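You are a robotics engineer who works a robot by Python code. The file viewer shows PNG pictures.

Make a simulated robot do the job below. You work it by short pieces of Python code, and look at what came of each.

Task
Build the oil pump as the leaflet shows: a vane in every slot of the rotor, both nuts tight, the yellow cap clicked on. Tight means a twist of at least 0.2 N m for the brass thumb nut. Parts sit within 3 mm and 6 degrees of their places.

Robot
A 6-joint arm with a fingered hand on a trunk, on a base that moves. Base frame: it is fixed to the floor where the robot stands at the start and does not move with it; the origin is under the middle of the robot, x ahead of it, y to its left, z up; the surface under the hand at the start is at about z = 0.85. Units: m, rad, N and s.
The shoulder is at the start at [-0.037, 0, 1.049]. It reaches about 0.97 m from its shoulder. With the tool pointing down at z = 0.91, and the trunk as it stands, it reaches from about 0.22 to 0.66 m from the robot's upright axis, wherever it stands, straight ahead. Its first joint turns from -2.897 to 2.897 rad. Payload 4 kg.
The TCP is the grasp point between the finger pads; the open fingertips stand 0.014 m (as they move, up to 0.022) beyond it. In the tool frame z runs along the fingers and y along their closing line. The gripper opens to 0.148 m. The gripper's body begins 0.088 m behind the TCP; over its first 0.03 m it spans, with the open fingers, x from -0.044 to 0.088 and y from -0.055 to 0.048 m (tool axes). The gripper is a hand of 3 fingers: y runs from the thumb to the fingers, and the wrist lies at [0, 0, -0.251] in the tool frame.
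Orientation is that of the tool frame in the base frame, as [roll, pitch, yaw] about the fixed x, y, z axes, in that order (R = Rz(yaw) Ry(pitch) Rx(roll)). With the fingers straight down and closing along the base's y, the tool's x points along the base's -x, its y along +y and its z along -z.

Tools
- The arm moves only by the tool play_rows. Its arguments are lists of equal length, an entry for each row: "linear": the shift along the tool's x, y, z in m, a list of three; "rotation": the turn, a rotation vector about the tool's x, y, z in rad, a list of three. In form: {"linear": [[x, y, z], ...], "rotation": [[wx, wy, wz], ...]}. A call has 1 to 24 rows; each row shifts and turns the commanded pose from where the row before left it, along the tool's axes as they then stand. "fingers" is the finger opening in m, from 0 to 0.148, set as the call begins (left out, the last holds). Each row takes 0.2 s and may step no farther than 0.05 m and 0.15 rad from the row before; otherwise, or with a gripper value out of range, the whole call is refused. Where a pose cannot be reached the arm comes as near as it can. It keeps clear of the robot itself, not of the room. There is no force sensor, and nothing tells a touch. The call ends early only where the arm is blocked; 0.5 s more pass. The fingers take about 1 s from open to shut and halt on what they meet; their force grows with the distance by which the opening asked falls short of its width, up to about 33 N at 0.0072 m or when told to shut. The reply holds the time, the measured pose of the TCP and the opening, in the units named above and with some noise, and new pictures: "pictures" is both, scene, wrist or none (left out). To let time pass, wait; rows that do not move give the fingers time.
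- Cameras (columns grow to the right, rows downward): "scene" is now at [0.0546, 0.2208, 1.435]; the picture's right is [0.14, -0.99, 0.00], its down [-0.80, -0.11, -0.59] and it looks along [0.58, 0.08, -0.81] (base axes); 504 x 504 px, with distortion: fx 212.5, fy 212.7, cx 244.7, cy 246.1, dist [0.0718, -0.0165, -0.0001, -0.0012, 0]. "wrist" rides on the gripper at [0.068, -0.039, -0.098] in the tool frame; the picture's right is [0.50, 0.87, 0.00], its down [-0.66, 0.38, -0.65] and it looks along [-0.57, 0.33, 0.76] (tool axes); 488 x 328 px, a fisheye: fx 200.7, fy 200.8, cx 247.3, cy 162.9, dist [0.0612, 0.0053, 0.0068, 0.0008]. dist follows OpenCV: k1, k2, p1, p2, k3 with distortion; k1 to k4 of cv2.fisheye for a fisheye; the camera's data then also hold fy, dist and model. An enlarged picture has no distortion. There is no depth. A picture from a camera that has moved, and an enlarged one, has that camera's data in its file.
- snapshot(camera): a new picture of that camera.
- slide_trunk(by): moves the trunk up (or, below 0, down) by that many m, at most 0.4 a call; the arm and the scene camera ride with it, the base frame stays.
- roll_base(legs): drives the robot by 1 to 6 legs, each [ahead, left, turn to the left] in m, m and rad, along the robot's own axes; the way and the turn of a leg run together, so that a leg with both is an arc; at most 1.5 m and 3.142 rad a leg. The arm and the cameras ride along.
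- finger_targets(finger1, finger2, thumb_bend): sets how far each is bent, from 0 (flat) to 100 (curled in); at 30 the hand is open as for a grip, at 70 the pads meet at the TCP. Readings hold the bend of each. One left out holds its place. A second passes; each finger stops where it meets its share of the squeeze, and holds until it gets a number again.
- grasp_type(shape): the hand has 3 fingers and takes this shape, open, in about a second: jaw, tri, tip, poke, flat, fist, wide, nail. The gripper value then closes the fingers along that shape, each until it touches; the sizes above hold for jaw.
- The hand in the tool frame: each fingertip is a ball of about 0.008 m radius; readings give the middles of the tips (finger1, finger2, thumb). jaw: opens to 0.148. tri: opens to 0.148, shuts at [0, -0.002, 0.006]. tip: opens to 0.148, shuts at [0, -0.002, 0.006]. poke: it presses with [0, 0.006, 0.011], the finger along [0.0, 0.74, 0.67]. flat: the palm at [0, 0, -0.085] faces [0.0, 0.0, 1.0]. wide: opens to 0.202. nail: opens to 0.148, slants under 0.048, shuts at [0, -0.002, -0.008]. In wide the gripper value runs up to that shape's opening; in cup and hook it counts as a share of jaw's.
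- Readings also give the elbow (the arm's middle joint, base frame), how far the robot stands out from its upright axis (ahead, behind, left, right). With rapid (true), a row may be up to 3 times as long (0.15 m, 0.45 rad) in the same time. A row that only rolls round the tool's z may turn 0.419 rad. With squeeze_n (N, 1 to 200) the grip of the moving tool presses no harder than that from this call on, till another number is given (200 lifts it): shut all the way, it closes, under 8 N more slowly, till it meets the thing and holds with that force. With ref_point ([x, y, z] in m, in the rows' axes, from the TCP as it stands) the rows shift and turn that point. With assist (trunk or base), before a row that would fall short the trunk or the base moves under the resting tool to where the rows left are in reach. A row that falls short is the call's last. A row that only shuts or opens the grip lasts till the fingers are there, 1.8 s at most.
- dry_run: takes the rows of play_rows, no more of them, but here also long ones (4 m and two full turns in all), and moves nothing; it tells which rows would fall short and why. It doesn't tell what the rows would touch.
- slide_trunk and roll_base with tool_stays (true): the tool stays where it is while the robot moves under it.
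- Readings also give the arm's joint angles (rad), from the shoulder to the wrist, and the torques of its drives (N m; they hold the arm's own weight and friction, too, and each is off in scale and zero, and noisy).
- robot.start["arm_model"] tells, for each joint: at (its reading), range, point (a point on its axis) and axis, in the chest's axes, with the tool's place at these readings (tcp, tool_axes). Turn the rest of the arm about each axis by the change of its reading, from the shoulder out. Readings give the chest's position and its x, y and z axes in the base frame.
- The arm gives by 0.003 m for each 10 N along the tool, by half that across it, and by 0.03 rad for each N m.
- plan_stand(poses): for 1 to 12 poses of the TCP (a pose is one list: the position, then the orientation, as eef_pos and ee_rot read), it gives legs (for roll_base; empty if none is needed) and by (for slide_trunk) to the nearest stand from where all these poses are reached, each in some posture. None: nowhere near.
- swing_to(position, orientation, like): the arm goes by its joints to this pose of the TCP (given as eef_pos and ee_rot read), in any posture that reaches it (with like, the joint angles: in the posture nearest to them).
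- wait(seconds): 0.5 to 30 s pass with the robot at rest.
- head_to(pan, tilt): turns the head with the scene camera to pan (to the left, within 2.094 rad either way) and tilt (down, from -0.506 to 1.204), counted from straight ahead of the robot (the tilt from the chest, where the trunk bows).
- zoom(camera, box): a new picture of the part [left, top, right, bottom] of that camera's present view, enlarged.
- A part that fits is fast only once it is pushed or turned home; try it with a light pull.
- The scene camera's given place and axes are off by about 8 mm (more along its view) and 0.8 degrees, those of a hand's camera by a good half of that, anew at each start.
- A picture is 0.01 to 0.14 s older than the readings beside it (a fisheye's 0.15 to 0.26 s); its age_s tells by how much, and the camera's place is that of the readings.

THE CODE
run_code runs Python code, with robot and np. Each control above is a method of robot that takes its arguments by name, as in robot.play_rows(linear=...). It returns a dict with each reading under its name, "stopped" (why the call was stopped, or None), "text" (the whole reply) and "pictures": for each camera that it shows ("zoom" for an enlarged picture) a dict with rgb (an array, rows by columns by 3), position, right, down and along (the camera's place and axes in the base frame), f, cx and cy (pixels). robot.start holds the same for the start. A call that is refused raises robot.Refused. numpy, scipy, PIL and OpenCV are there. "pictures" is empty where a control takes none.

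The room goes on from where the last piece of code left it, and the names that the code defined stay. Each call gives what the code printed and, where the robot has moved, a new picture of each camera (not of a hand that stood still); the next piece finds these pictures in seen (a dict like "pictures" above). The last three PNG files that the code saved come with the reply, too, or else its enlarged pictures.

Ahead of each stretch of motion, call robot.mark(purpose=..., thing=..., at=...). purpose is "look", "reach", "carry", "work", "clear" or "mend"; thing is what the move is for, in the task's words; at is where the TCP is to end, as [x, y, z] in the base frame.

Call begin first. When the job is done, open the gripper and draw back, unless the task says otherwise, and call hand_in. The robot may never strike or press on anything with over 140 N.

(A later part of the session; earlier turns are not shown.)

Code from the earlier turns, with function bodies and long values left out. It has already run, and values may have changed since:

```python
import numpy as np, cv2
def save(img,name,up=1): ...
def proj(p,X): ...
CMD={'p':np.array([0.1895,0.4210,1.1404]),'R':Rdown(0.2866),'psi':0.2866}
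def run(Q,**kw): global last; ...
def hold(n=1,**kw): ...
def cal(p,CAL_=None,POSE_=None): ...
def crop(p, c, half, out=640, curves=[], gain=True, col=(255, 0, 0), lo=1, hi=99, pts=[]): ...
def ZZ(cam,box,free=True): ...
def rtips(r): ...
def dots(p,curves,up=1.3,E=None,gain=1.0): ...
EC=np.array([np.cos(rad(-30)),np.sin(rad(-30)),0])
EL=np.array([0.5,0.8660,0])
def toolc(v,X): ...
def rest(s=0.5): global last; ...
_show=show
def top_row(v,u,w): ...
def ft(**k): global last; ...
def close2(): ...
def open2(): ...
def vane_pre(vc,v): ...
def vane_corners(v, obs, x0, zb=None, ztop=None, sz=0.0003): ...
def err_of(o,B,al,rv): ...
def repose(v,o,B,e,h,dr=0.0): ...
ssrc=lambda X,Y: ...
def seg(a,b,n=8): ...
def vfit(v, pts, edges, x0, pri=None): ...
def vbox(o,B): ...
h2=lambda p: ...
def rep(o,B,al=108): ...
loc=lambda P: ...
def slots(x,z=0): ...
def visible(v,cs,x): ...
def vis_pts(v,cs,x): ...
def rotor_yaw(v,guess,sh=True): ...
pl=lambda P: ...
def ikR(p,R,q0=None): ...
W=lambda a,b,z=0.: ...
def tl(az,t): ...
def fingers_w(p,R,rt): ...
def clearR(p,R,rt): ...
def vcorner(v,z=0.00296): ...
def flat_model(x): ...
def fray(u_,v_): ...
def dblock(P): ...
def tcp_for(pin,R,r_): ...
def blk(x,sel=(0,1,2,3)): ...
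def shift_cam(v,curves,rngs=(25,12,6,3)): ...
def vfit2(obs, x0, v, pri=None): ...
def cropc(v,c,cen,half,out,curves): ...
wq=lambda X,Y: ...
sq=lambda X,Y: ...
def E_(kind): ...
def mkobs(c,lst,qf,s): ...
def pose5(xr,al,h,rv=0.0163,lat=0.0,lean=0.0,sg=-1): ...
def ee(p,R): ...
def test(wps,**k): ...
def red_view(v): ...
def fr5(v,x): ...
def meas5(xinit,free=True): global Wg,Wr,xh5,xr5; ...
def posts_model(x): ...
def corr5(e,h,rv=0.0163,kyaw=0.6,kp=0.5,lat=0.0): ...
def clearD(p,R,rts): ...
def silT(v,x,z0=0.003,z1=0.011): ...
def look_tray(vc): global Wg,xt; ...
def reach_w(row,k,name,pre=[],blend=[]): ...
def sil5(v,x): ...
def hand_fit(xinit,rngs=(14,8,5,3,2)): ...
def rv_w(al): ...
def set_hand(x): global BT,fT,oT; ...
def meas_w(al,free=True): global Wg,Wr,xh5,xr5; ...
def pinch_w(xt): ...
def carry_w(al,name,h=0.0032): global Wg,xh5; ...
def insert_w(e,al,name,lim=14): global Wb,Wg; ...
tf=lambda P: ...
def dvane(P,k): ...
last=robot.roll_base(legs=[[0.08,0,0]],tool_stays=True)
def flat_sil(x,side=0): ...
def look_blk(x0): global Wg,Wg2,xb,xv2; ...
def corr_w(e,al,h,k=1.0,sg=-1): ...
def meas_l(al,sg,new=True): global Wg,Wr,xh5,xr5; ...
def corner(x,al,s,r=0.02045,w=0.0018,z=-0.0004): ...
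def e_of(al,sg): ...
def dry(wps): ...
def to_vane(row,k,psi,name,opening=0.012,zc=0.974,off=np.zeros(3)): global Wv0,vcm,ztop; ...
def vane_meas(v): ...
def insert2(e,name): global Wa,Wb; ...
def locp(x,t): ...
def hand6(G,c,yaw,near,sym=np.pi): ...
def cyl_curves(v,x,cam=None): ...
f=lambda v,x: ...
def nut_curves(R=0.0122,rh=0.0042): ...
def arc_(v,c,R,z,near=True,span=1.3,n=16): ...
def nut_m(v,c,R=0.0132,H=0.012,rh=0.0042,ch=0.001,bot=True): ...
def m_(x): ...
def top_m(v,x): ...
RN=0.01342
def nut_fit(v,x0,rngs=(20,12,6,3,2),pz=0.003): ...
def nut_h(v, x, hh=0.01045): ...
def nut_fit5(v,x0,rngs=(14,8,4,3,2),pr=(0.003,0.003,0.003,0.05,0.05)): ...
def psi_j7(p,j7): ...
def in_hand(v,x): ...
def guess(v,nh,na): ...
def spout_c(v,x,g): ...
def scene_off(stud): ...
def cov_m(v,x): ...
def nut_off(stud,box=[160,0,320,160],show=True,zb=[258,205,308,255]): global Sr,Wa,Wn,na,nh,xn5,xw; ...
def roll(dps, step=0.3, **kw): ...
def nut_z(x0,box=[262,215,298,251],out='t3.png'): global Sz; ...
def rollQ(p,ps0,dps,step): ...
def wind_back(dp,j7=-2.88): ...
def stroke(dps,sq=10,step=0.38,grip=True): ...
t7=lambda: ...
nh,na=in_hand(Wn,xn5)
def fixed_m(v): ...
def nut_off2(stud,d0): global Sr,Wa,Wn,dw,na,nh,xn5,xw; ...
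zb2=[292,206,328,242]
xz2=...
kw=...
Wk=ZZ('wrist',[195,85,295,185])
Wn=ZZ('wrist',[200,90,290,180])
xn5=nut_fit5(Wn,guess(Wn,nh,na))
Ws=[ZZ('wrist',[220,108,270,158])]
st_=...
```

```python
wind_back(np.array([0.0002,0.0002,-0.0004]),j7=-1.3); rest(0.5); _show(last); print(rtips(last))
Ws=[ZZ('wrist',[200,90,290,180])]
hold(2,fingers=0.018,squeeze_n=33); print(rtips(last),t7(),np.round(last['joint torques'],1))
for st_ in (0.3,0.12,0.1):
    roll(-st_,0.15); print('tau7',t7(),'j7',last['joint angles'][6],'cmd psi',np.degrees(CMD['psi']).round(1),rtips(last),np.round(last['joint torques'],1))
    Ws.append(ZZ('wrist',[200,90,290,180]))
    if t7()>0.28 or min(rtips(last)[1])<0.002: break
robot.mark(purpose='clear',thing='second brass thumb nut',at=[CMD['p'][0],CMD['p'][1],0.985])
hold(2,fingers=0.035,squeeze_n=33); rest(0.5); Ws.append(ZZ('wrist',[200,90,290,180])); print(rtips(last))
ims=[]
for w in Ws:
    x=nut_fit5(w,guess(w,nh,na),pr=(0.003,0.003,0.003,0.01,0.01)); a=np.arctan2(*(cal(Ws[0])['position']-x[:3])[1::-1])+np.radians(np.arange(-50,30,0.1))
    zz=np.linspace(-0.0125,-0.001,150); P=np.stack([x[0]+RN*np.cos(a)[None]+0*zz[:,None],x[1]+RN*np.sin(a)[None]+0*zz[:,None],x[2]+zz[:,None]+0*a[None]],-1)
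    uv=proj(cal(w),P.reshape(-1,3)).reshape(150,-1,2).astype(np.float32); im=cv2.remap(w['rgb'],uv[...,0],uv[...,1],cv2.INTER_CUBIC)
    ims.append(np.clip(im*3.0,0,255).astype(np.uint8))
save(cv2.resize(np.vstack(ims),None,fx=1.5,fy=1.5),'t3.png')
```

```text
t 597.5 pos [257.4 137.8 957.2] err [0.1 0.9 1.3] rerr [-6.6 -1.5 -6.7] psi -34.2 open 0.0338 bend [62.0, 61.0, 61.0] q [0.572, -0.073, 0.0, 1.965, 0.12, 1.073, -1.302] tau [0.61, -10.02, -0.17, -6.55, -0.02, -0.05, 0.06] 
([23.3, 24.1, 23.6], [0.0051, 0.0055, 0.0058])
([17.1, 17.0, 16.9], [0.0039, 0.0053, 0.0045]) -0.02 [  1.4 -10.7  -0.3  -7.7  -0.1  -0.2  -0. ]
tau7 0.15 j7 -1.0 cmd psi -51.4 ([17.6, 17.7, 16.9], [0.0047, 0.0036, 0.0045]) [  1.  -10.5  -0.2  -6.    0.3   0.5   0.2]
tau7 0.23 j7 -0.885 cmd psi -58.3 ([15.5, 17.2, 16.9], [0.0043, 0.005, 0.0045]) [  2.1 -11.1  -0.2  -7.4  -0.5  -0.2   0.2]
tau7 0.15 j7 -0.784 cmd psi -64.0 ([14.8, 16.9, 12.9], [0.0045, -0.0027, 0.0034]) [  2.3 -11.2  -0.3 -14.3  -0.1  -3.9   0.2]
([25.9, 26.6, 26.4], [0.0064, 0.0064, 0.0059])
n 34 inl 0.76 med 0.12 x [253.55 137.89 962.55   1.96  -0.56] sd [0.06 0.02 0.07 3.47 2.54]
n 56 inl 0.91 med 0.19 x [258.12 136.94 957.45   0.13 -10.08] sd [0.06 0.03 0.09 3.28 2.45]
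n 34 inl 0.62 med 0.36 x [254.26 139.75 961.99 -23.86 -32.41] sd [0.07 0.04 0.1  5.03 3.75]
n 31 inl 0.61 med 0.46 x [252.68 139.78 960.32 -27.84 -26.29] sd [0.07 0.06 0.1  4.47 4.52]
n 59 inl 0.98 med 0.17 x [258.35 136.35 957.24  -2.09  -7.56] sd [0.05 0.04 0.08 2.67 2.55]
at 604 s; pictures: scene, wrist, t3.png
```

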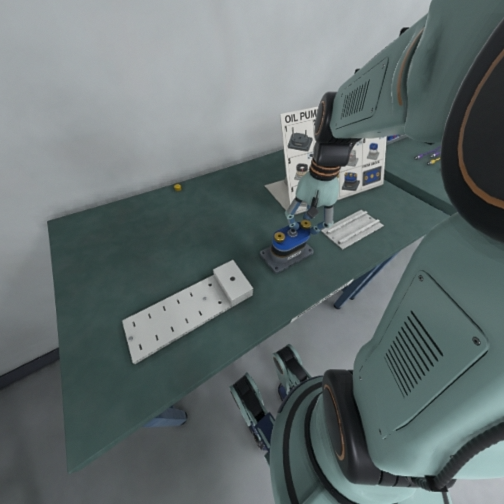

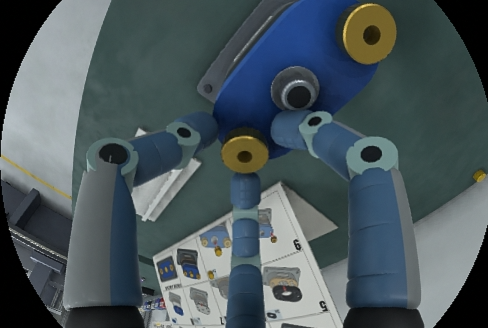

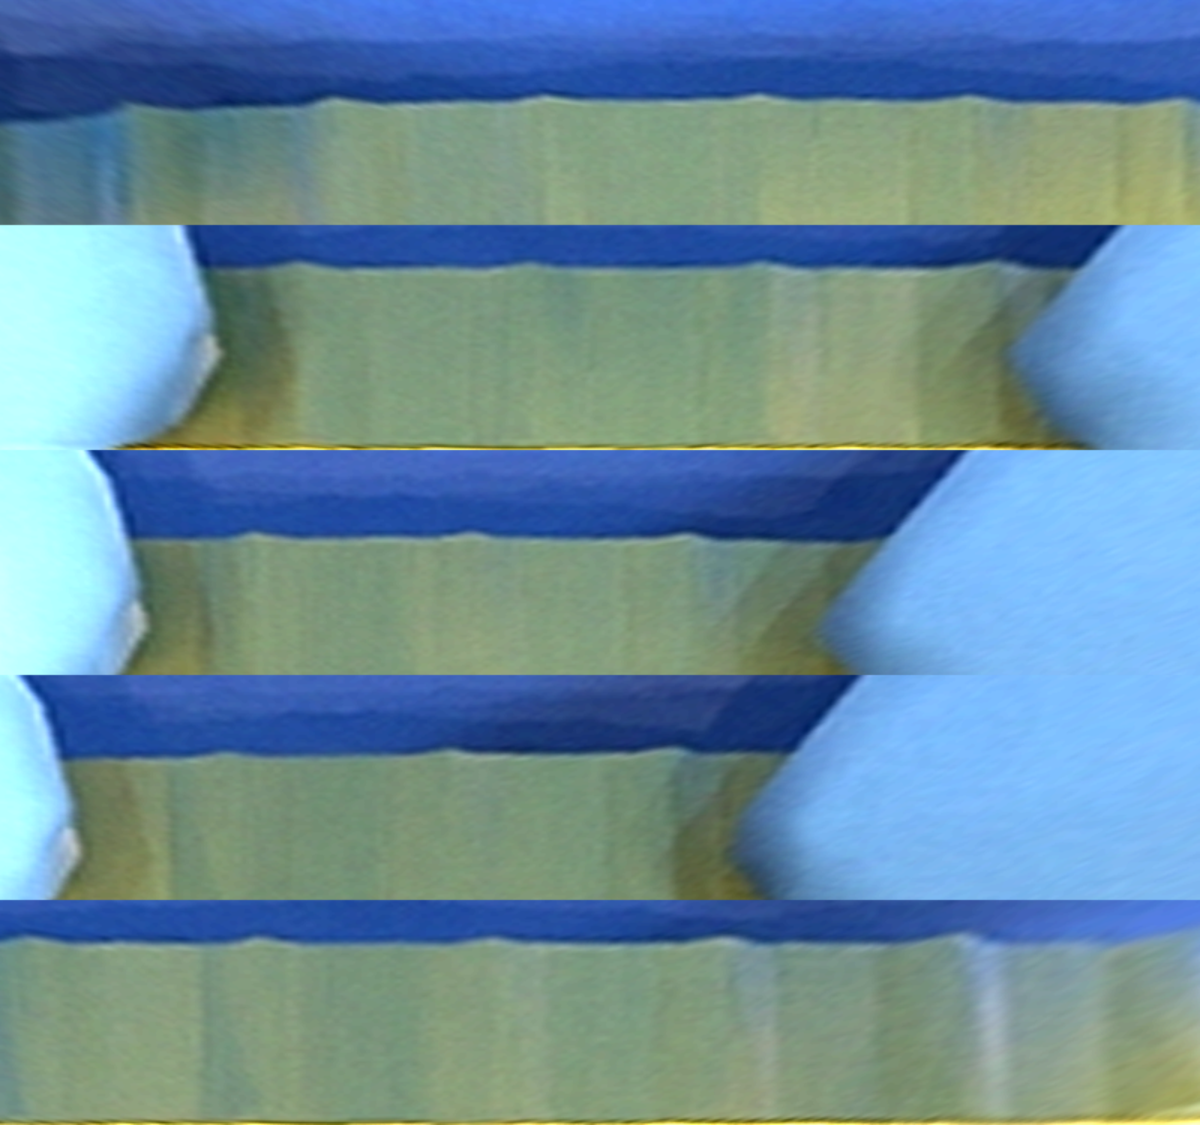

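```python
def unroll(Ws_,c0,a0=None):
    ims=[]
    for w in Ws_:
        x=nut_fit5(w,np.r_[c0,0,-0.005],rngs=(10,6,4,3,2),pr=(0.002,0.002,0.0005,0.005,0.005))
        if a0 is None: a0=np.arctan2(*(cal(w)['position']-x[:3])[1::-1])
        a=a0+np.radians(np.arange(-60,30,0.1))
        zz=np.linspace(-0.0125,-0.006,90); P=np.stack([x[0]+RN*np.cos(a)[None]+0*zz[:,None],x[1]+RN*np.sin(a)[None]+0*zz[:,None],x[2]+zz[:,None]+0*a[None]],-1)
        uv=proj(cal(w),P.reshape(-1,3)).reshape(90,-1,2).astype(np.float32); im=cv2.remap(w['rgb'],uv[...,0],uv[...,1],cv2.INTER_CUBIC)
        ims.append(np.clip(im*3.0,0,255).astype(np.uint8))
    return cv2.resize(np.vstack(ims),None,fx=2,fy=2)
save(unroll([Wn]+Ws,np.r_[0.2583,0.1368,0.9572]),'t3.png')
```

```text
n 54 inl 0.98 med 0.13 x [258.59 136.98 957.07   1.05  -7.96] sd [0.06 0.01 0.09 2.97 1.93]
n 56 inl 0.93 med 0.11 x [258.07 137.42 957.82   1.31  -9.18] sd [0.07 0.01 0.09 2.7  2.33]
n 56 inl 0.89 med 0.17 x [258.08 136.96 957.49   1.4   -7.71] sd [0.06 0.03 0.09 2.81 2.43]
n 55 inl 0.91 med 0.12 x [257.57 137.83 957.83  -0.93  -7.78] sd [0.06 0.04 0.09 2.68 2.49]
n 10 inl 0.6 med 0.32 x [257.94 136.41 956.65   1.2   -4.25] sd [0.15 0.09 0.21 4.54 4.9 ]
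n 59 inl 0.95 med 0.15 x [258.3  136.38 957.29  -0.07  -5.84] sd [0.05 0.04 0.08 2.43 2.35]
at 604 s; pictures: t3.png
```

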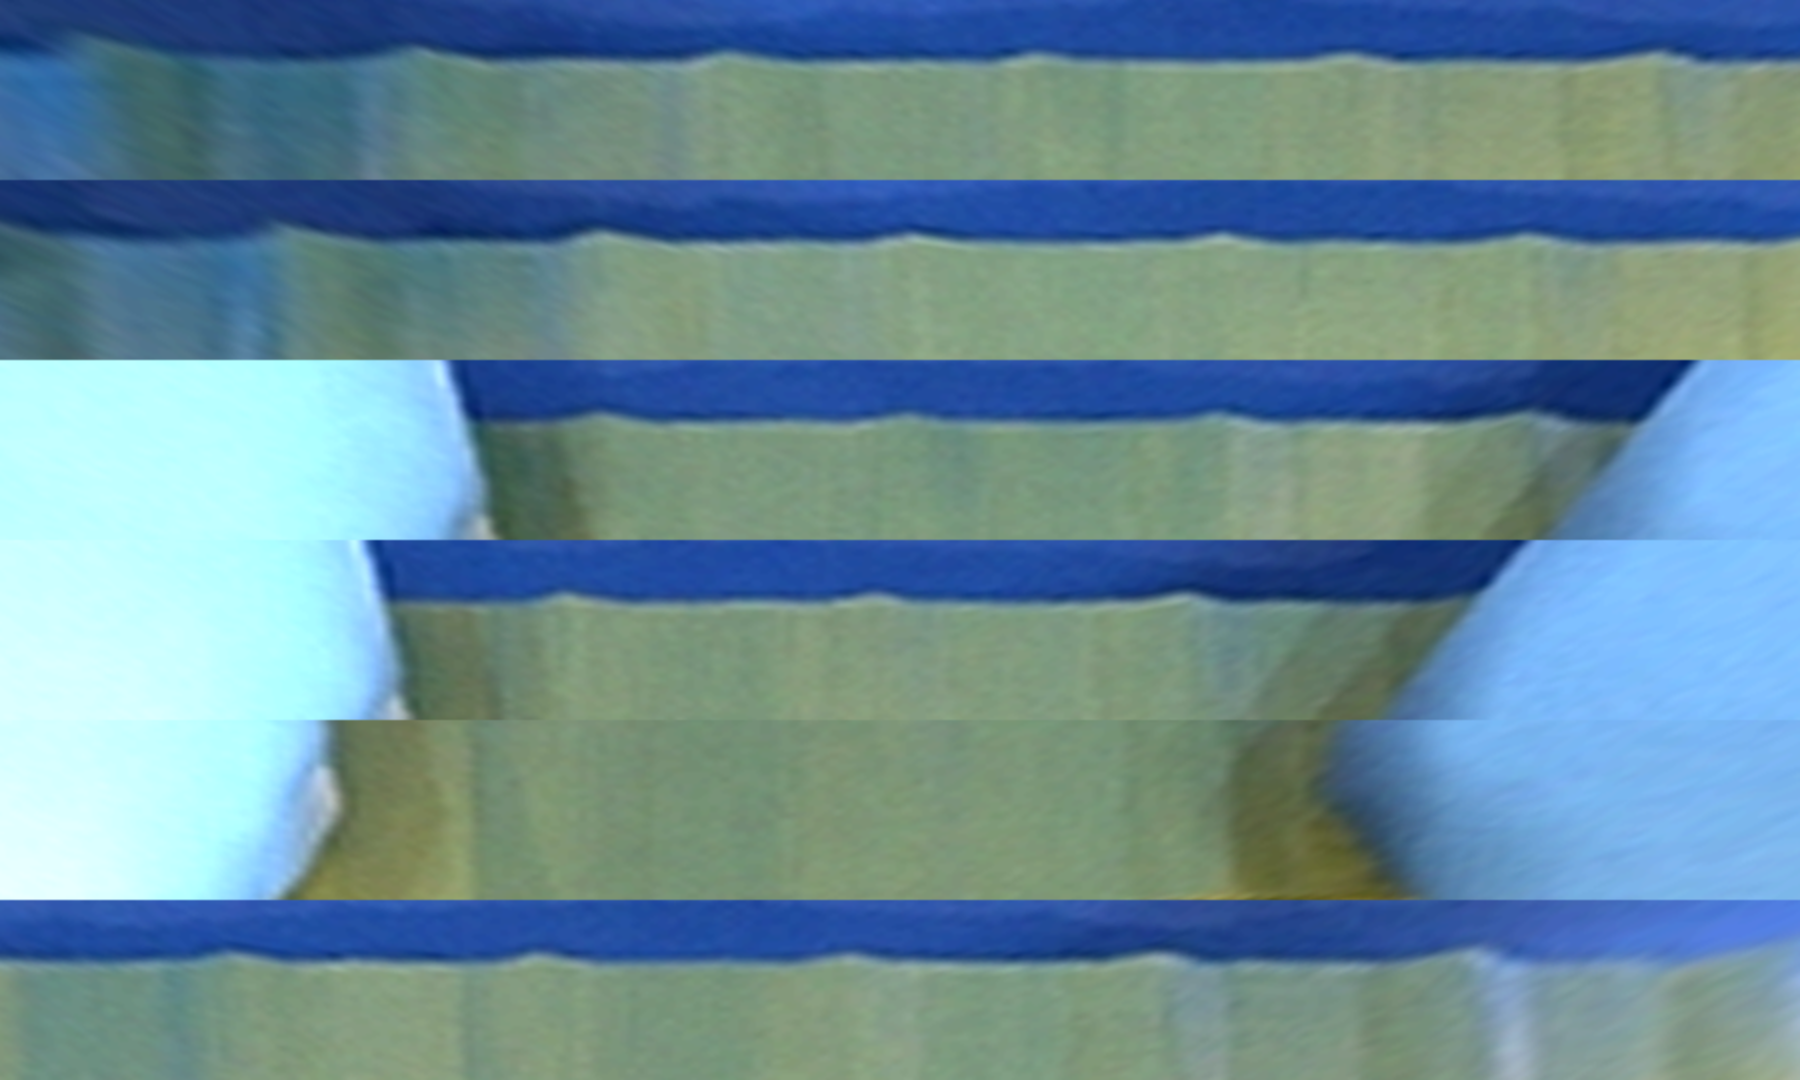

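```python
w=Ws[-1]; x=nut_fit5(w,np.r_[0.2583,0.1368,0.9572,0,-0.005],rngs=(10,6,4,3,2),pr=(0.002,0.002,0.0005,0.005,0.005)); q=toolc(w,x[:3]); print(q)
robot.mark(purpose='work',thing='second brass thumb nut (tighten)',at=(CMD['p']-[0,0,0.002]).tolist())
p=CMD['p']+CMD['R']@(((q[0]+0.3)*EC+(q[1]-0.8)*EL)*0.8e-3); ps=CMD['psi']
Ws=[w]
run(np.array([np.r_[p,ps,0,0]]*1+[np.r_[p-[0,0,z],ps,0,0] for z in (0.0001,0.0006,0.0016,0.0026)]),fingers=0.018,squeeze_n=33); print(rtips(last),t7(),np.round(last['joint torques'],1))
for st_ in (0.35,0.15,0.12,0.12,0.12):
    roll(-st_,0.2); print('tau7',t7(),'j7',last['joint angles'][6],rtips(last),np.round(last['joint torques'],1))
    Ws.append(ZZ('wrist',[200,90,290,180]))
    if t7()>0.38 or min(rtips(last)[1])<0.0015: break
robot.mark(purpose='clear',thing='second brass thumb nut',at=[CMD['p'][0],CMD['p'][1],0.985])
p=CMD['p'].copy(); run(np.array([np.r_[p+[0,0,z],CMD['psi'],0,0] for z in (0.001,0.0025,0.003)]),fingers=0.035,squeeze_n=33); rest(0.5); Ws.append(ZZ('wrist',[200,90,290,180])); print(rtips(last))
save(unroll(Ws,np.r_[0.2583,0.1368,0.9572]),'t3.png')
```

```text
n 59 inl 0.95 med 0.15 x [258.3  136.38 957.29  -0.07  -5.84] sd [0.05 0.04 0.08 2.43 2.35]
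[-0.8522  0.4583 -0.1635]
([14.8, 16.0, 15.1], [0.0041, 0.0041, 0.0056]) 0.06 [ 1.1 -8.6 -0.3 -5.7 -0.2  0.   0.1]
tau7 0.01 j7 -0.429 ([13.1, 17.0, 15.1], [0.0032, 0.0032, 0.0056]) [ 2.5 -8.3 -0.2 -5.7 -0.7  0.2  0. ]
tau7 0.02 j7 -0.284 ([16.9, 17.9, 15.1], [0.0045, 0.0049, 0.0056]) [ 1.8 -8.  -0.3 -4.8 -0.2 -0.   0. ]
tau7 0.07 j7 -0.155 ([15.0, 16.2, 15.1], [0.0038, 0.0047, 0.0056]) [ 0.9 -6.9 -0.2 -4.7  0.1 -1.1  0.1]
tau7 0.02 j7 -0.042 ([15.5, 16.1, 15.9], [0.0055, 0.0049, 0.0057]) [ 0.6 -8.8 -0.4 -6.  -0.   0.1  0. ]
tau7 0.04 j7 0.077 ([18.7, 15.4, 14.9], [0.0046, 0.0047, 0.0048]) [-0.5 -8.2 -0.3 -5.8  0.9 -0.3  0. ]
([24.8, 25.2, 24.9], [0.0062, 0.0062, 0.006])
n 59 inl 0.95 med 0.15 x [258.3  136.38 957.29  -0.07  -5.84] sd [0.05 0.04 0.08 2.43 2.35]
n 49 inl 0.96 med 0.16 x [257.85 135.63 956.84  -4.33  -4.91] sd [0.04 0.06 0.09 2.69 2.85]
n 54 inl 0.87 med 0.1 x [258.18 135.74 956.42  -0.42  -3.25] sd [0.03 0.06 0.09 2.36 2.78]
n 52 inl 0.92 med 0.12 x [258.89 136.35 956.39  -0.57  -3.05] sd [0.03 0.07 0.09 2.41 2.87]
n 58 inl 0.9 med 0.09 x [259.28 136.39 956.44  -2.51  -2.3 ] sd [0.02 0.06 0.08 2.34 2.52]
n 60 inl 0.95 med 0.15 x [258.69 136.66 956.48  -3.59  -1.82] sd [0.01 0.06 0.08 2.16 2.51]
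n 60 inl 0.97 med 0.15 x [258.42 136.47 956.94  -5.21  -2.38] sd [0.01 0.06 0.08 2.19 2.55]
at 614 s; pictures: scene, wrist, t3.png
```

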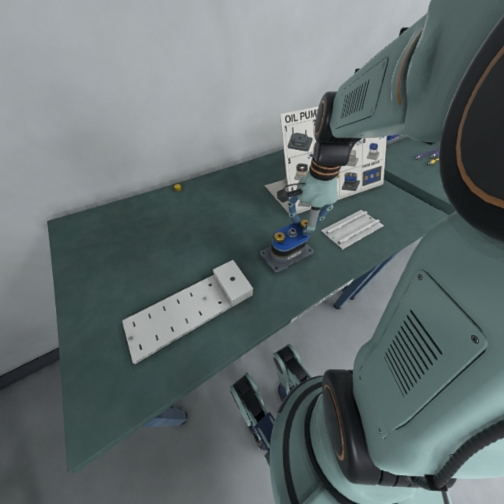

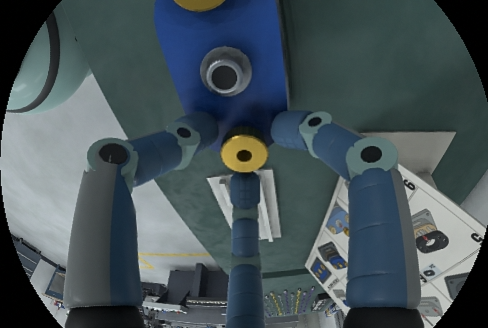

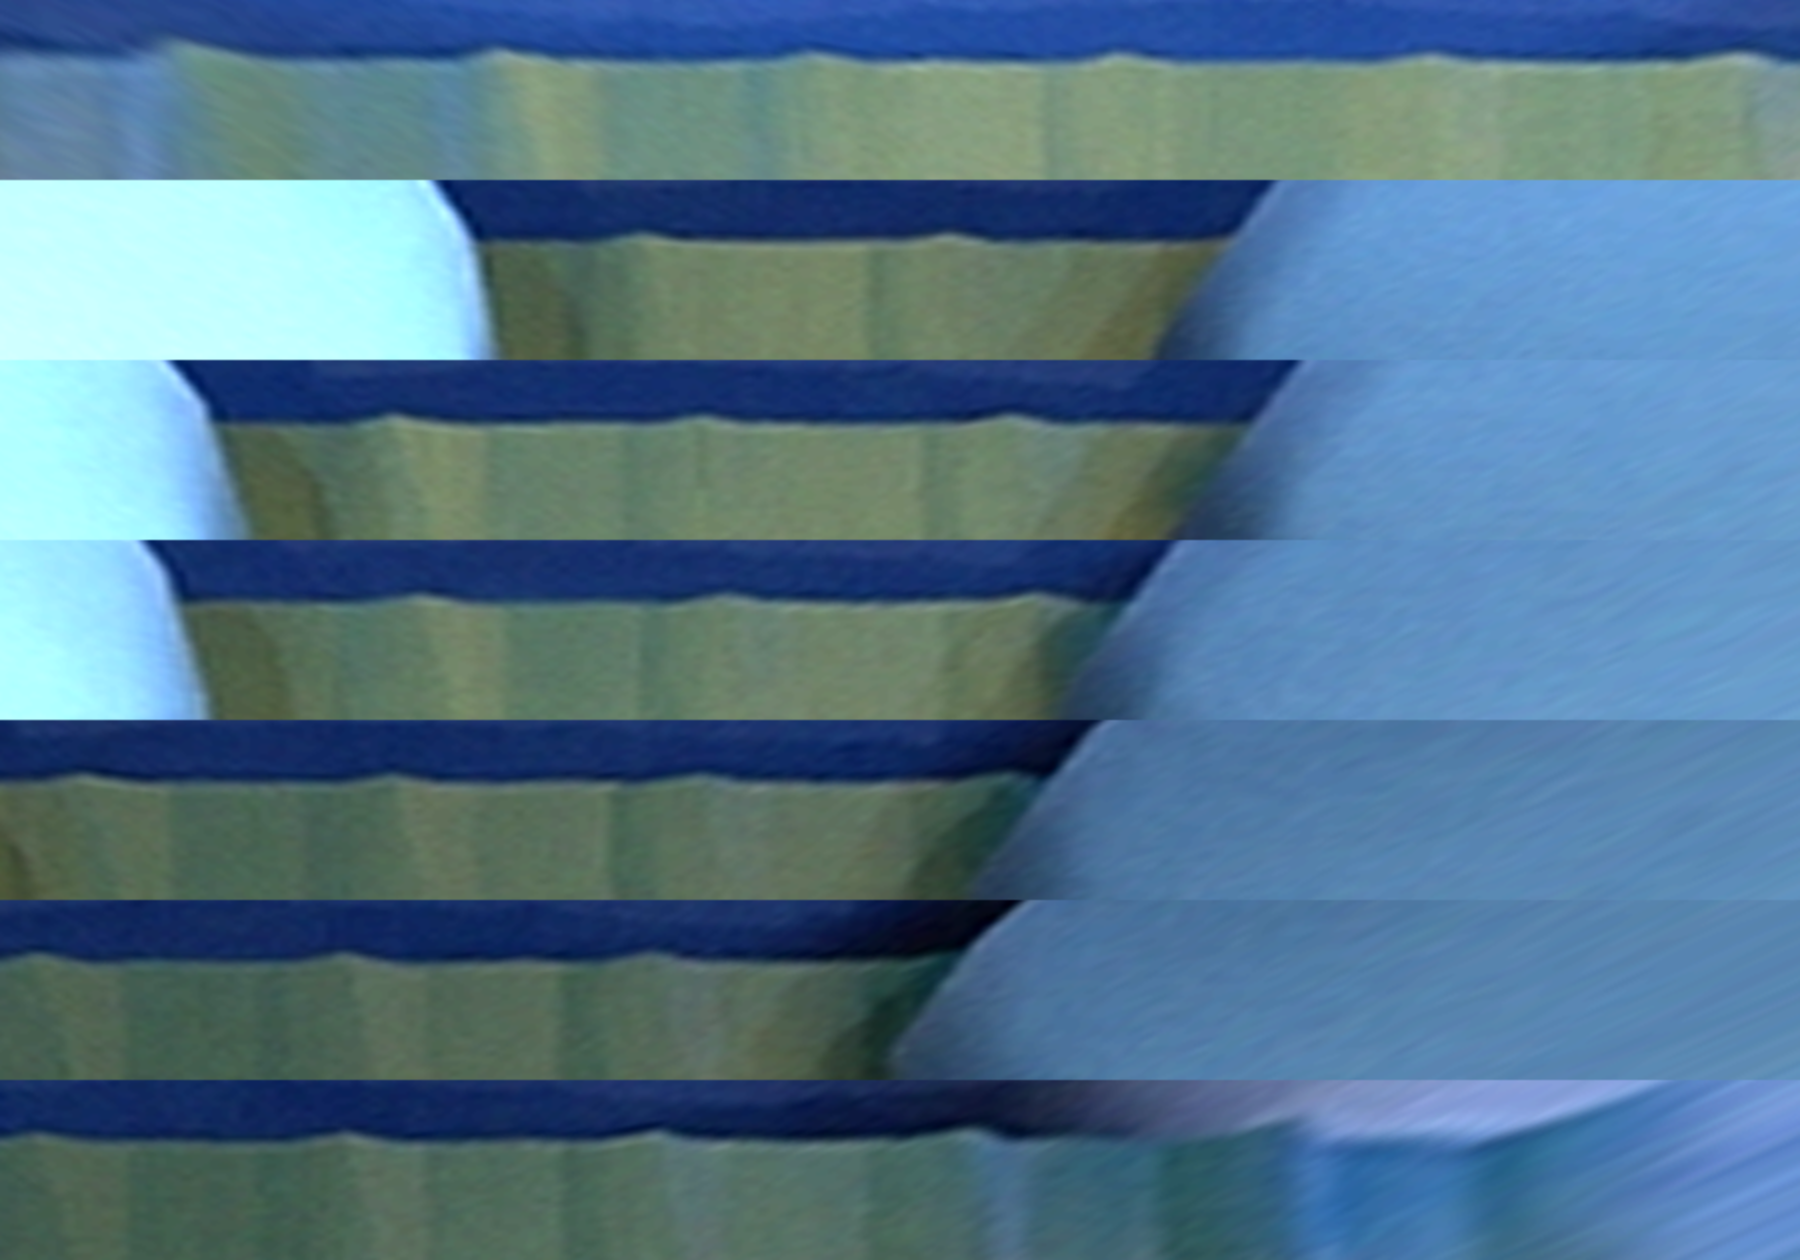

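```python
w=Ws[-1]; x=nut_fit5(w,np.r_[0.2583,0.1368,0.9572,0,-0.005],rngs=(10,6,4,3,2),pr=(0.002,0.002,0.0005,0.005,0.005)); q=toolc(w,x[:3]); print(q)
robot.mark(purpose='work',thing='second brass thumb nut (tighten)',at=CMD['p'].tolist())
p=CMD['p']+CMD['R']@(((q[0]+0.3)*EC+(q[1]-0.6)*EL)*0.8e-3+[0,0,(q[2]+0.5)*1e-3]); ps=CMD['psi']; print((p-CMD['p'])*1e3)
Ws=[w]
run(np.array([np.r_[p,ps,0,0]]*2),fingers=0.0195,squeeze_n=18); rest(0.5); print(rtips(last),t7(),np.round(last['joint torques'],1))
for st_ in (0.2,0.12,0.12):
    roll(-st_,0.2); print('tau7',t7(),'j7',last['joint angles'][6],rtips(last),np.round(last['joint torques'],1))
    Ws.append(ZZ('wrist',[200,90,290,180]))
    if t7()>0.38 or min(rtips(last)[1])<0.0015: break
save(unroll(Ws,np.r_[0.2583,0.1368,0.9570]),'t3.png')
```

```text
n 60 inl 0.97 med 0.15 x [258.42 136.47 956.94  -5.21  -2.38] sd [0.01 0.06 0.08 2.19 2.55]
[-0.1643  0.2213 -0.1474]
[-0.3136  0.0723 -0.3526]
([18.5, 18.9, 17.3], [0.0044, 0.0049, 0.0049]) 0.02 [  1.  -10.6  -0.3  -7.4   0.1   0.    0. ]
tau7 0.08 j7 0.281 ([16.5, 16.9, 15.2], [0.005, 0.0039, 0.005]) [ -0.2 -10.4  -0.2  -7.4   0.7  -0.    0.1]
tau7 0.08 j7 0.398 ([17.1, 17.3, 15.2], [0.0046, 0.0044, 0.005]) [ 1.2 -9.8 -0.1 -7.2  0.2  0.1  0.1]
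tau7 0.16 j7 0.518 ([16.4, 16.4, 15.2], [0.0045, 0.0047, 0.005]) [  1.2 -10.4  -0.2  -7.    0.2   0.    0.2]
n 60 inl 0.97 med 0.16 x [258.42 136.46 956.93  -5.43  -2.45] sd [0.01 0.06 0.08 2.15 2.56]
n 57 inl 0.95 med 0.17 x [258.65 136.58 957.77  -5.28  -3.25] sd [0.01 0.06 0.08 2.15 2.59]
n 55 inl 0.95 med 0.17 x [258.69 136.82 957.65  -5.79  -4.37] sd [0.02 0.07 0.09 2.21 2.91]
n 58 inl 0.93 med 0.17 x [257.95 136.74 957.72  -2.75   0.42] sd [0.03 0.07 0.09 2.33 2.73]
at 618 s; pictures: scene, wrist, t3.png
```

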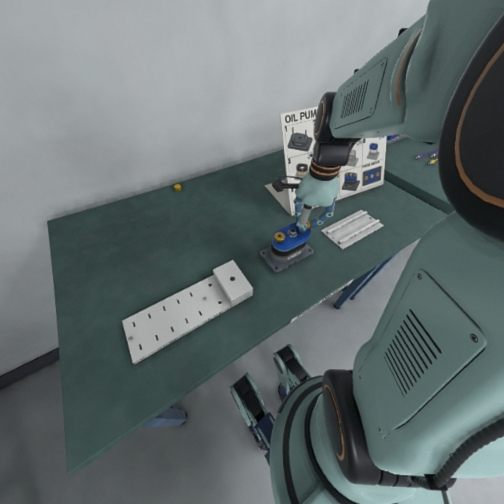

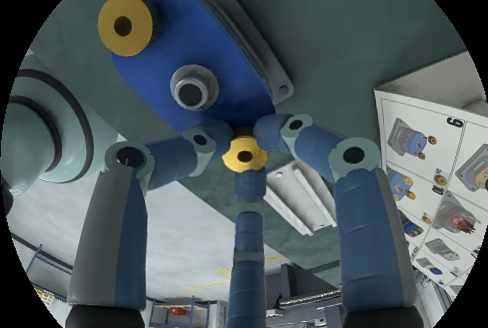

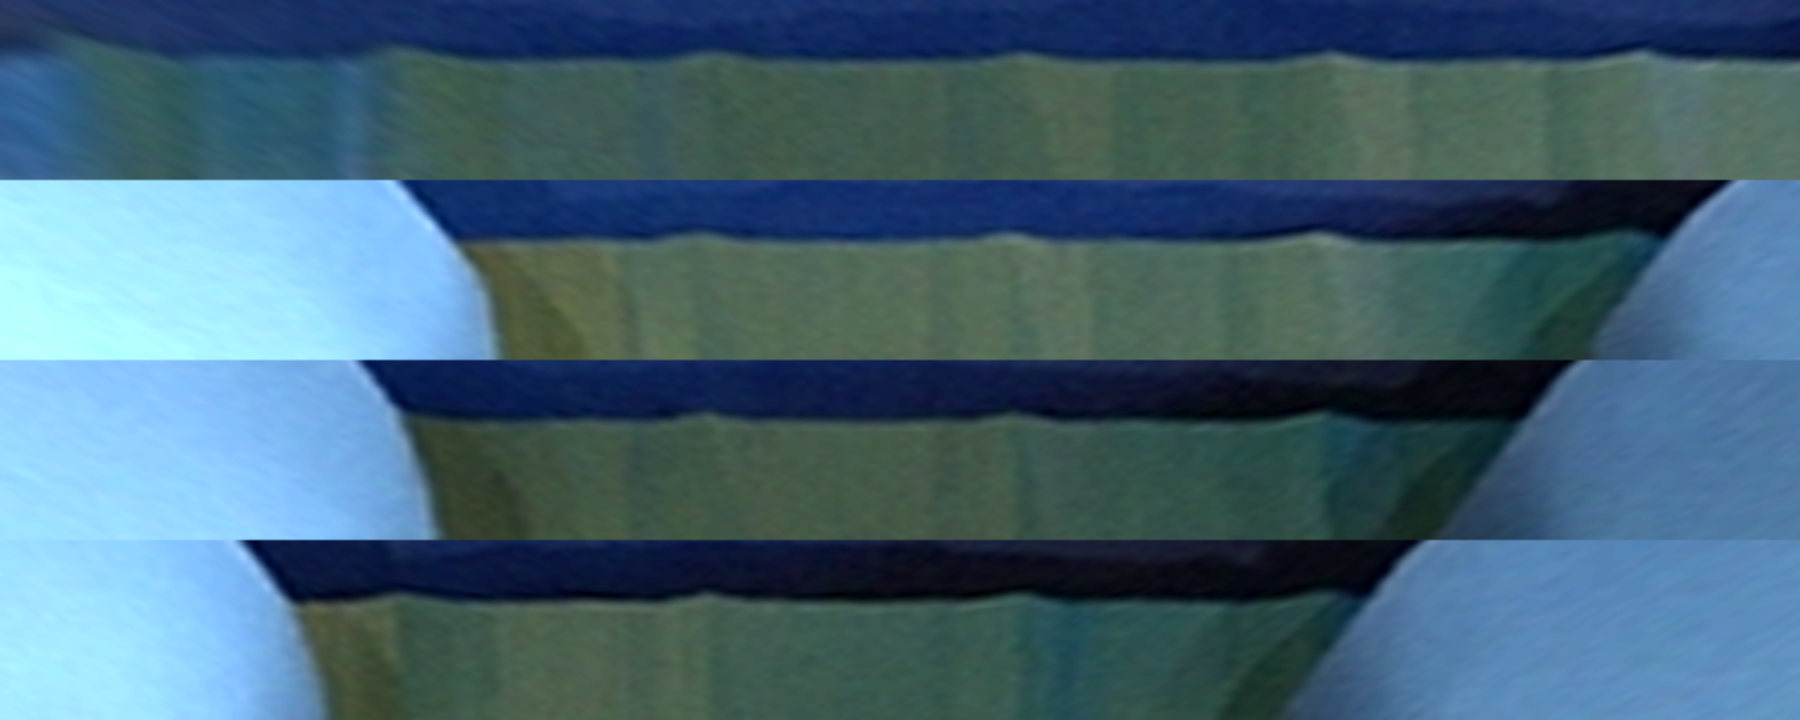

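```python
Ws=Ws[:1]+Ws[-1:]
for st_ in (0.12,0.12,0.12,0.12):
    roll(-st_,0.2); print('tau7',t7(),'j7',last['joint angles'][6],rtips(last),np.round(last['joint torques'],1))
    Ws.append(ZZ('wrist',[200,90,290,180]))
    if t7()>0.38 or min(rtips(last)[1])<0.0015: break
a0=np.arctan2(*(cal(Ws[1])['position']-np.r_[0.2583,0.1368,0])[1::-1])
save(unroll(Ws,np.r_[0.2583,0.1368,0.9570],a0),'t3.png')
```

```text
tau7 0.15 j7 0.637 ([17.1, 16.7, 15.2], [0.0049, 0.0053, 0.005]) [  1.2 -10.5  -0.4  -7.2   0.3  -0.    0.2]
tau7 0.11 j7 0.75 ([17.0, 16.9, 15.2], [0.0053, 0.0052, 0.005]) [ 1.5 -9.6 -0.3 -7.2  0.2  0.1  0.1]
tau7 0.18 j7 0.873 ([16.1, 18.1, 15.2], [0.0046, 0.0049, 0.005]) [  1.2 -10.1  -0.1  -7.    0.2   0.    0.2]
tau7 0.19 j7 0.984 ([17.1, 17.4, 15.2], [0.0047, 0.0049, 0.005]) [  1.  -10.4  -0.1  -6.9   0.1  -0.3   0.2]
n 60 inl 0.97 med 0.16 x [258.42 136.46 956.93  -5.43  -2.45] sd [0.01 0.06 0.08 2.15 2.56]
n 58 inl 0.93 med 0.17 x [257.95 136.74 957.72  -2.75   0.42] sd [0.03 0.07 0.09 2.33 2.73]
n 58 inl 0.88 med 0.16 x [257.79 136.73 957.18  -1.44   0.14] sd [0.03 0.06 0.09 2.52 2.53]
n 57 inl 0.91 med 0.12 x [257.82 136.1  956.76  -3.06  -0.36] sd [0.04 0.05 0.08 2.29 2.58]
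n 56 inl 0.93 med 0.11 x [257.76 136.7  956.71  -4.21  -0.24] sd [0.05 0.06 0.09 2.5  2.61]
n 54 inl 0.94 med 0.1 x [258.2  136.29 957.45  -4.94   0.09] sd [0.05 0.05 0.09 2.52 2.59]
at 622 s; pictures: scene, wrist, t3.png
```

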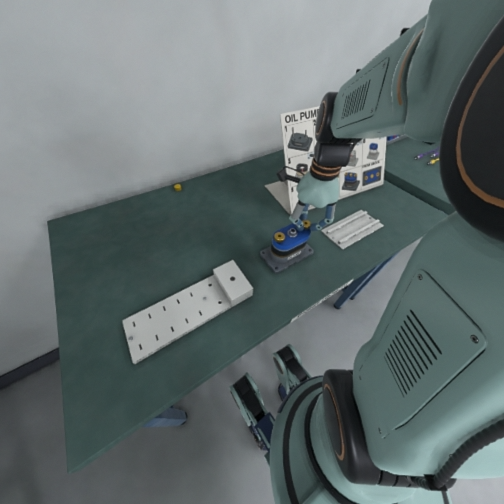

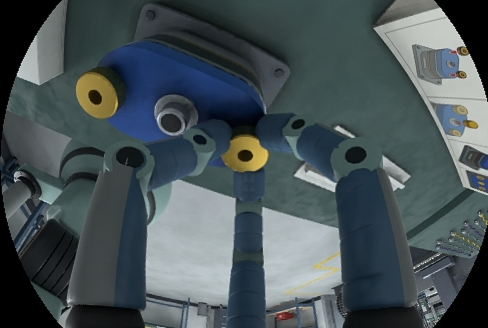

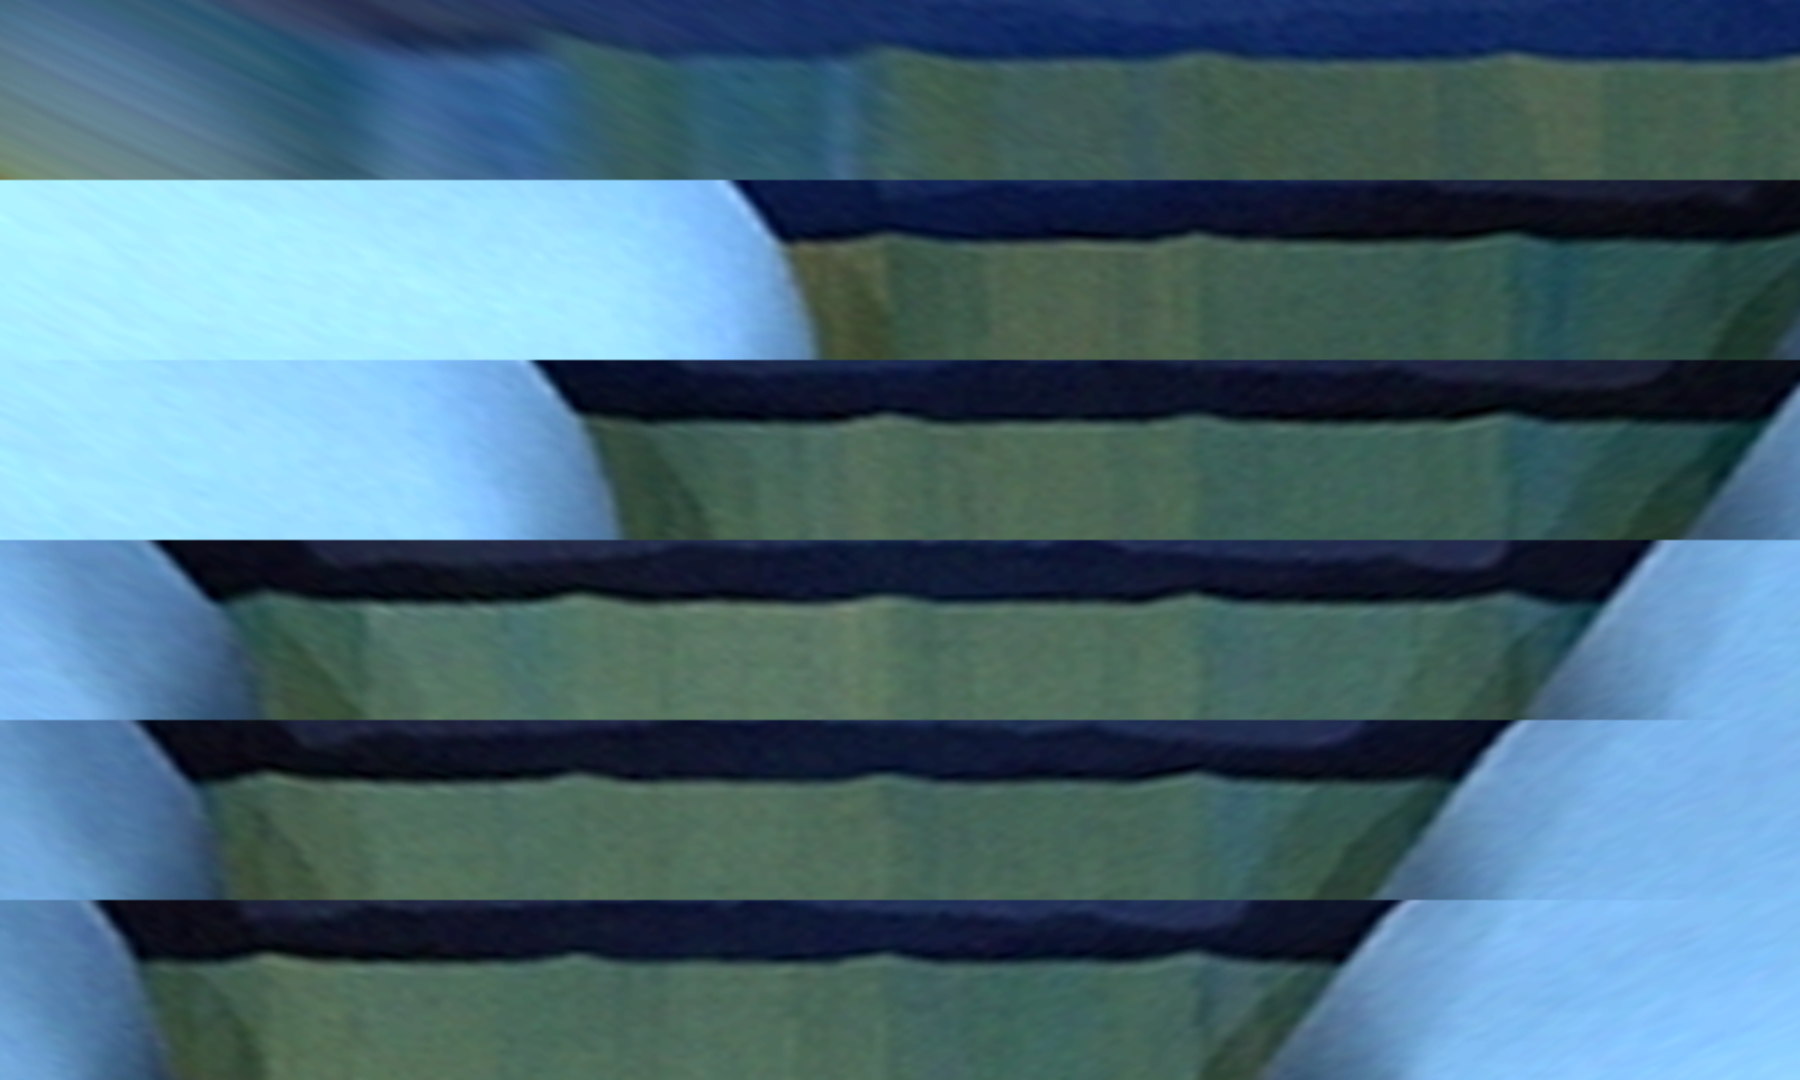

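```python
Ws=Ws[-1:]; kw=dict(squeeze_n=26)
for st_ in (0.14,0.14,0.14):
    roll(-st_,0.2,**kw); kw={}; print('tau7',t7(),'j7',last['joint angles'][6],rtips(last),np.round(last['joint torques'],1))
    Ws.append(ZZ('wrist',[200,90,290,180]))
    if t7()>0.33 or min(rtips(last)[1])<0.0015: break
save(unroll(Ws,np.r_[0.2583,0.1368,0.9570]),'t3.png')
```

```text
tau7 0.1 j7 1.129 ([18.3, 17.1, 16.9], [0.0051, 0.0057, 0.0053]) [  0.9 -10.4  -0.2  -6.7   0.4   0.1   0.1]
tau7 0.14 j7 1.265 ([18.1, 16.6, 15.8], [0.0049, 0.0045, 0.0053]) [  0.8 -10.2  -0.3  -7.1   0.4   0.1   0.1]
tau7 0.25 j7 1.407 ([18.1, 17.2, 15.8], [0.0047, 0.0039, 0.0053]) [ -0.  -10.3  -0.2  -6.9   0.9   0.1   0.2]
n 54 inl 0.94 med 0.1 x [258.2  136.29 957.45  -4.94   0.09] sd [0.05 0.05 0.09 2.52 2.59]
n 59 inl 0.92 med 0.12 x [258.42 135.91 957.17  -2.16   1.76] sd [0.05 0.04 0.09 2.44 2.43]
n 58 inl 0.9 med 0.1 x [258.47 136.31 957.47  -2.02   3.04] sd [0.06 0.03 0.09 2.46 2.34]
n 21 inl 0.43 med 0.79 x [258.27 137.   956.78  -0.82  -2.76] sd [0.12 0.04 0.19 4.17 3.43]
at 624 s; pictures: scene, wrist, t3.png
```

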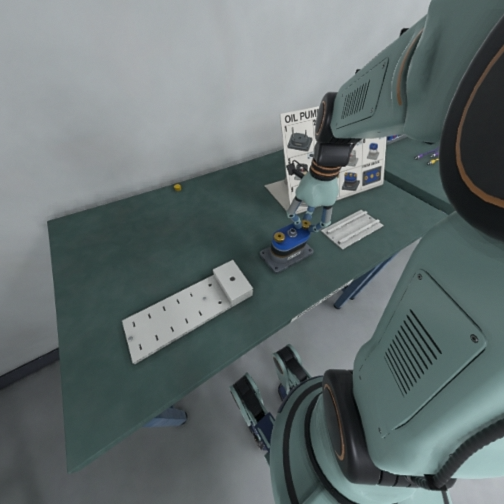

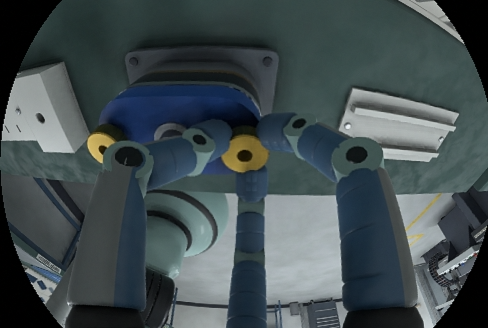

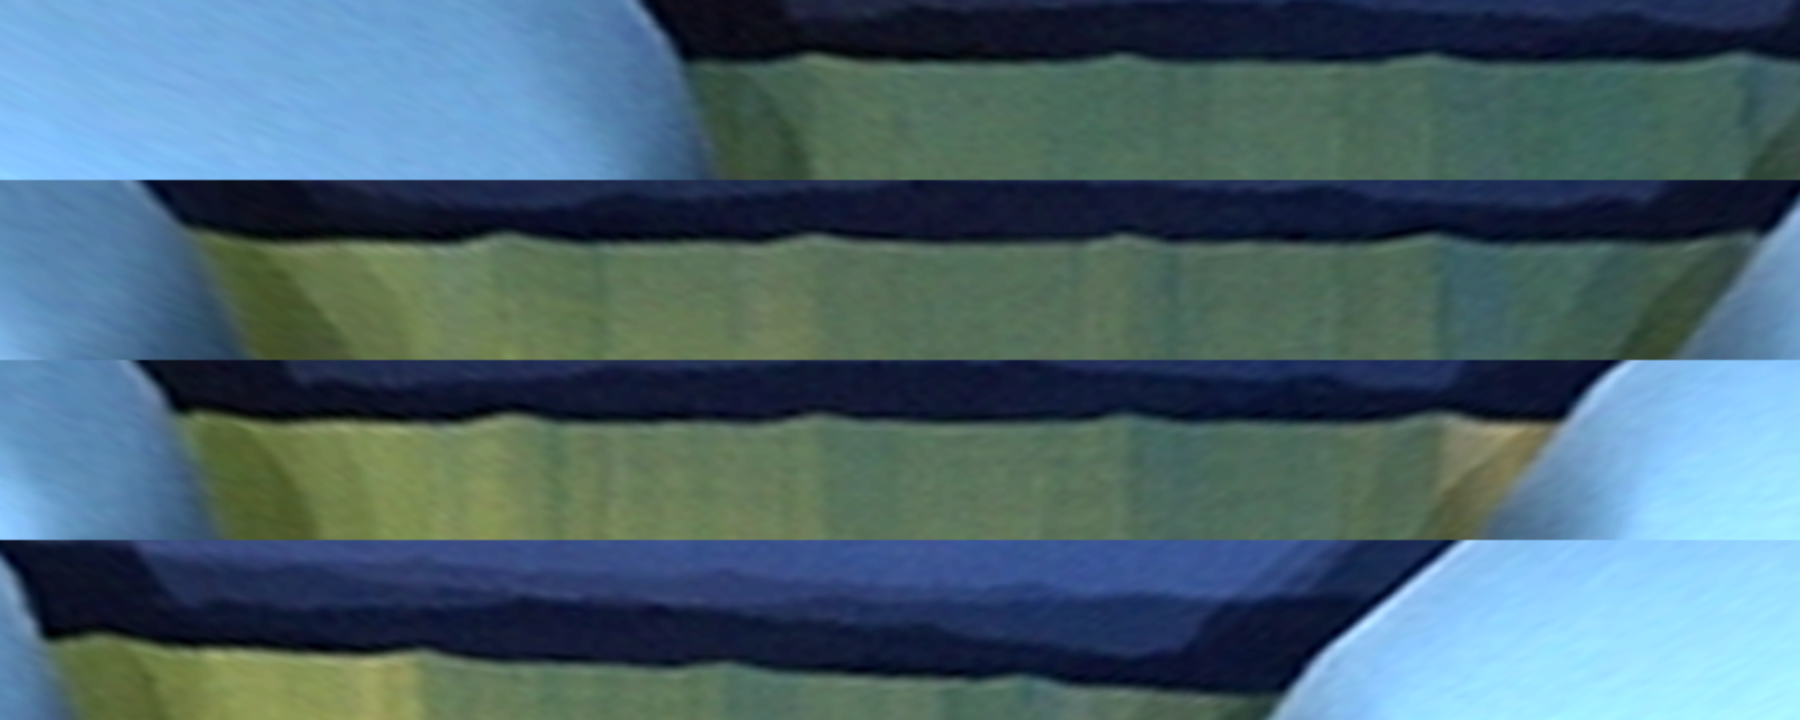

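```python
def unroll(Ws_,c0,a0=None):
    ims=[]; nh_=None
    for w in Ws_:
        x0=np.r_[c0,0,0] if nh_ is None else np.r_[w['tp']+w['tR']@nh_,0,0]
        x=nut_fit5(w,x0,rngs=(12,8,4,3,2),pr=(0.002,0.002,0.001,0.005,0.005)); nh_=in_hand(w,x)[0]
        if a0 is None: a0=np.arctan2(*(cal(w)['position']-x[:3])[1::-1])
        a=a0+np.radians(np.arange(-60,30,0.1))
        zz=np.linspace(-0.0125,-0.006,90); P=np.stack([x[0]+RN*np.cos(a)[None]+0*zz[:,None],x[1]+RN*np.sin(a)[None]+0*zz[:,None],x[2]+zz[:,None]+0*a[None]],-1)
        uv=proj(cal(w),P.reshape(-1,3)).reshape(90,-1,2).astype(np.float32); im=cv2.remap(w['rgb'],uv[...,0],uv[...,1],cv2.INTER_CUBIC)
        ims.append(np.clip(im*3.0,0,255).astype(np.uint8))
    return cv2.resize(np.vstack(ims),None,fx=2,fy=2)
Ws=Ws[-2:]
for st_ in (0.12,0.12):
    roll(-st_,0.2); print('tau7',t7(),'j7',last['joint angles'][6],rtips(last),np.round(last['joint torques'],1))
    Ws.append(ZZ('wrist',[200,90,290,180]))
    if t7()>0.33 or min(rtips(last)[1])<0.0015: break
save(unroll(Ws,np.r_[0.2584,0.1363,0.9574]),'t3.png')
```

```text
tau7 0.23 j7 1.527 ([18.1, 17.9, 16.2], [0.0056, 0.0032, 0.005]) [ 0.6 -9.8 -0.2 -7.7  0.6 -0.1  0.2]
tau7 0.29 j7 1.642 ([17.9, 17.9, 16.2], [0.0053, 0.0032, 0.005]) [  1.6 -10.5  -0.3  -6.7   0.4   0.1   0.3]
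n 58 inl 0.93 med 0.1 x [258.44 136.29 957.44  -2.18   4.62] sd [0.06 0.03 0.09 2.46 2.3 ]
n 56 inl 0.93 med 0.13 x [257.65 135.76 957.49  -1.76   5.35] sd [0.07 0.02 0.09 2.74 2.33]
n 58 inl 0.95 med 0.15 x [258.85 135.92 957.49  -1.92   3.31] sd [0.06 0.02 0.08 2.71 2.15]
n 55 inl 0.93 med 0.15 x [258.08 136.54 957.81   0.62   5.42] sd [0.06 0.01 0.09 2.93 2.23]
at 626 s; pictures: scene, wrist, t3.png
```

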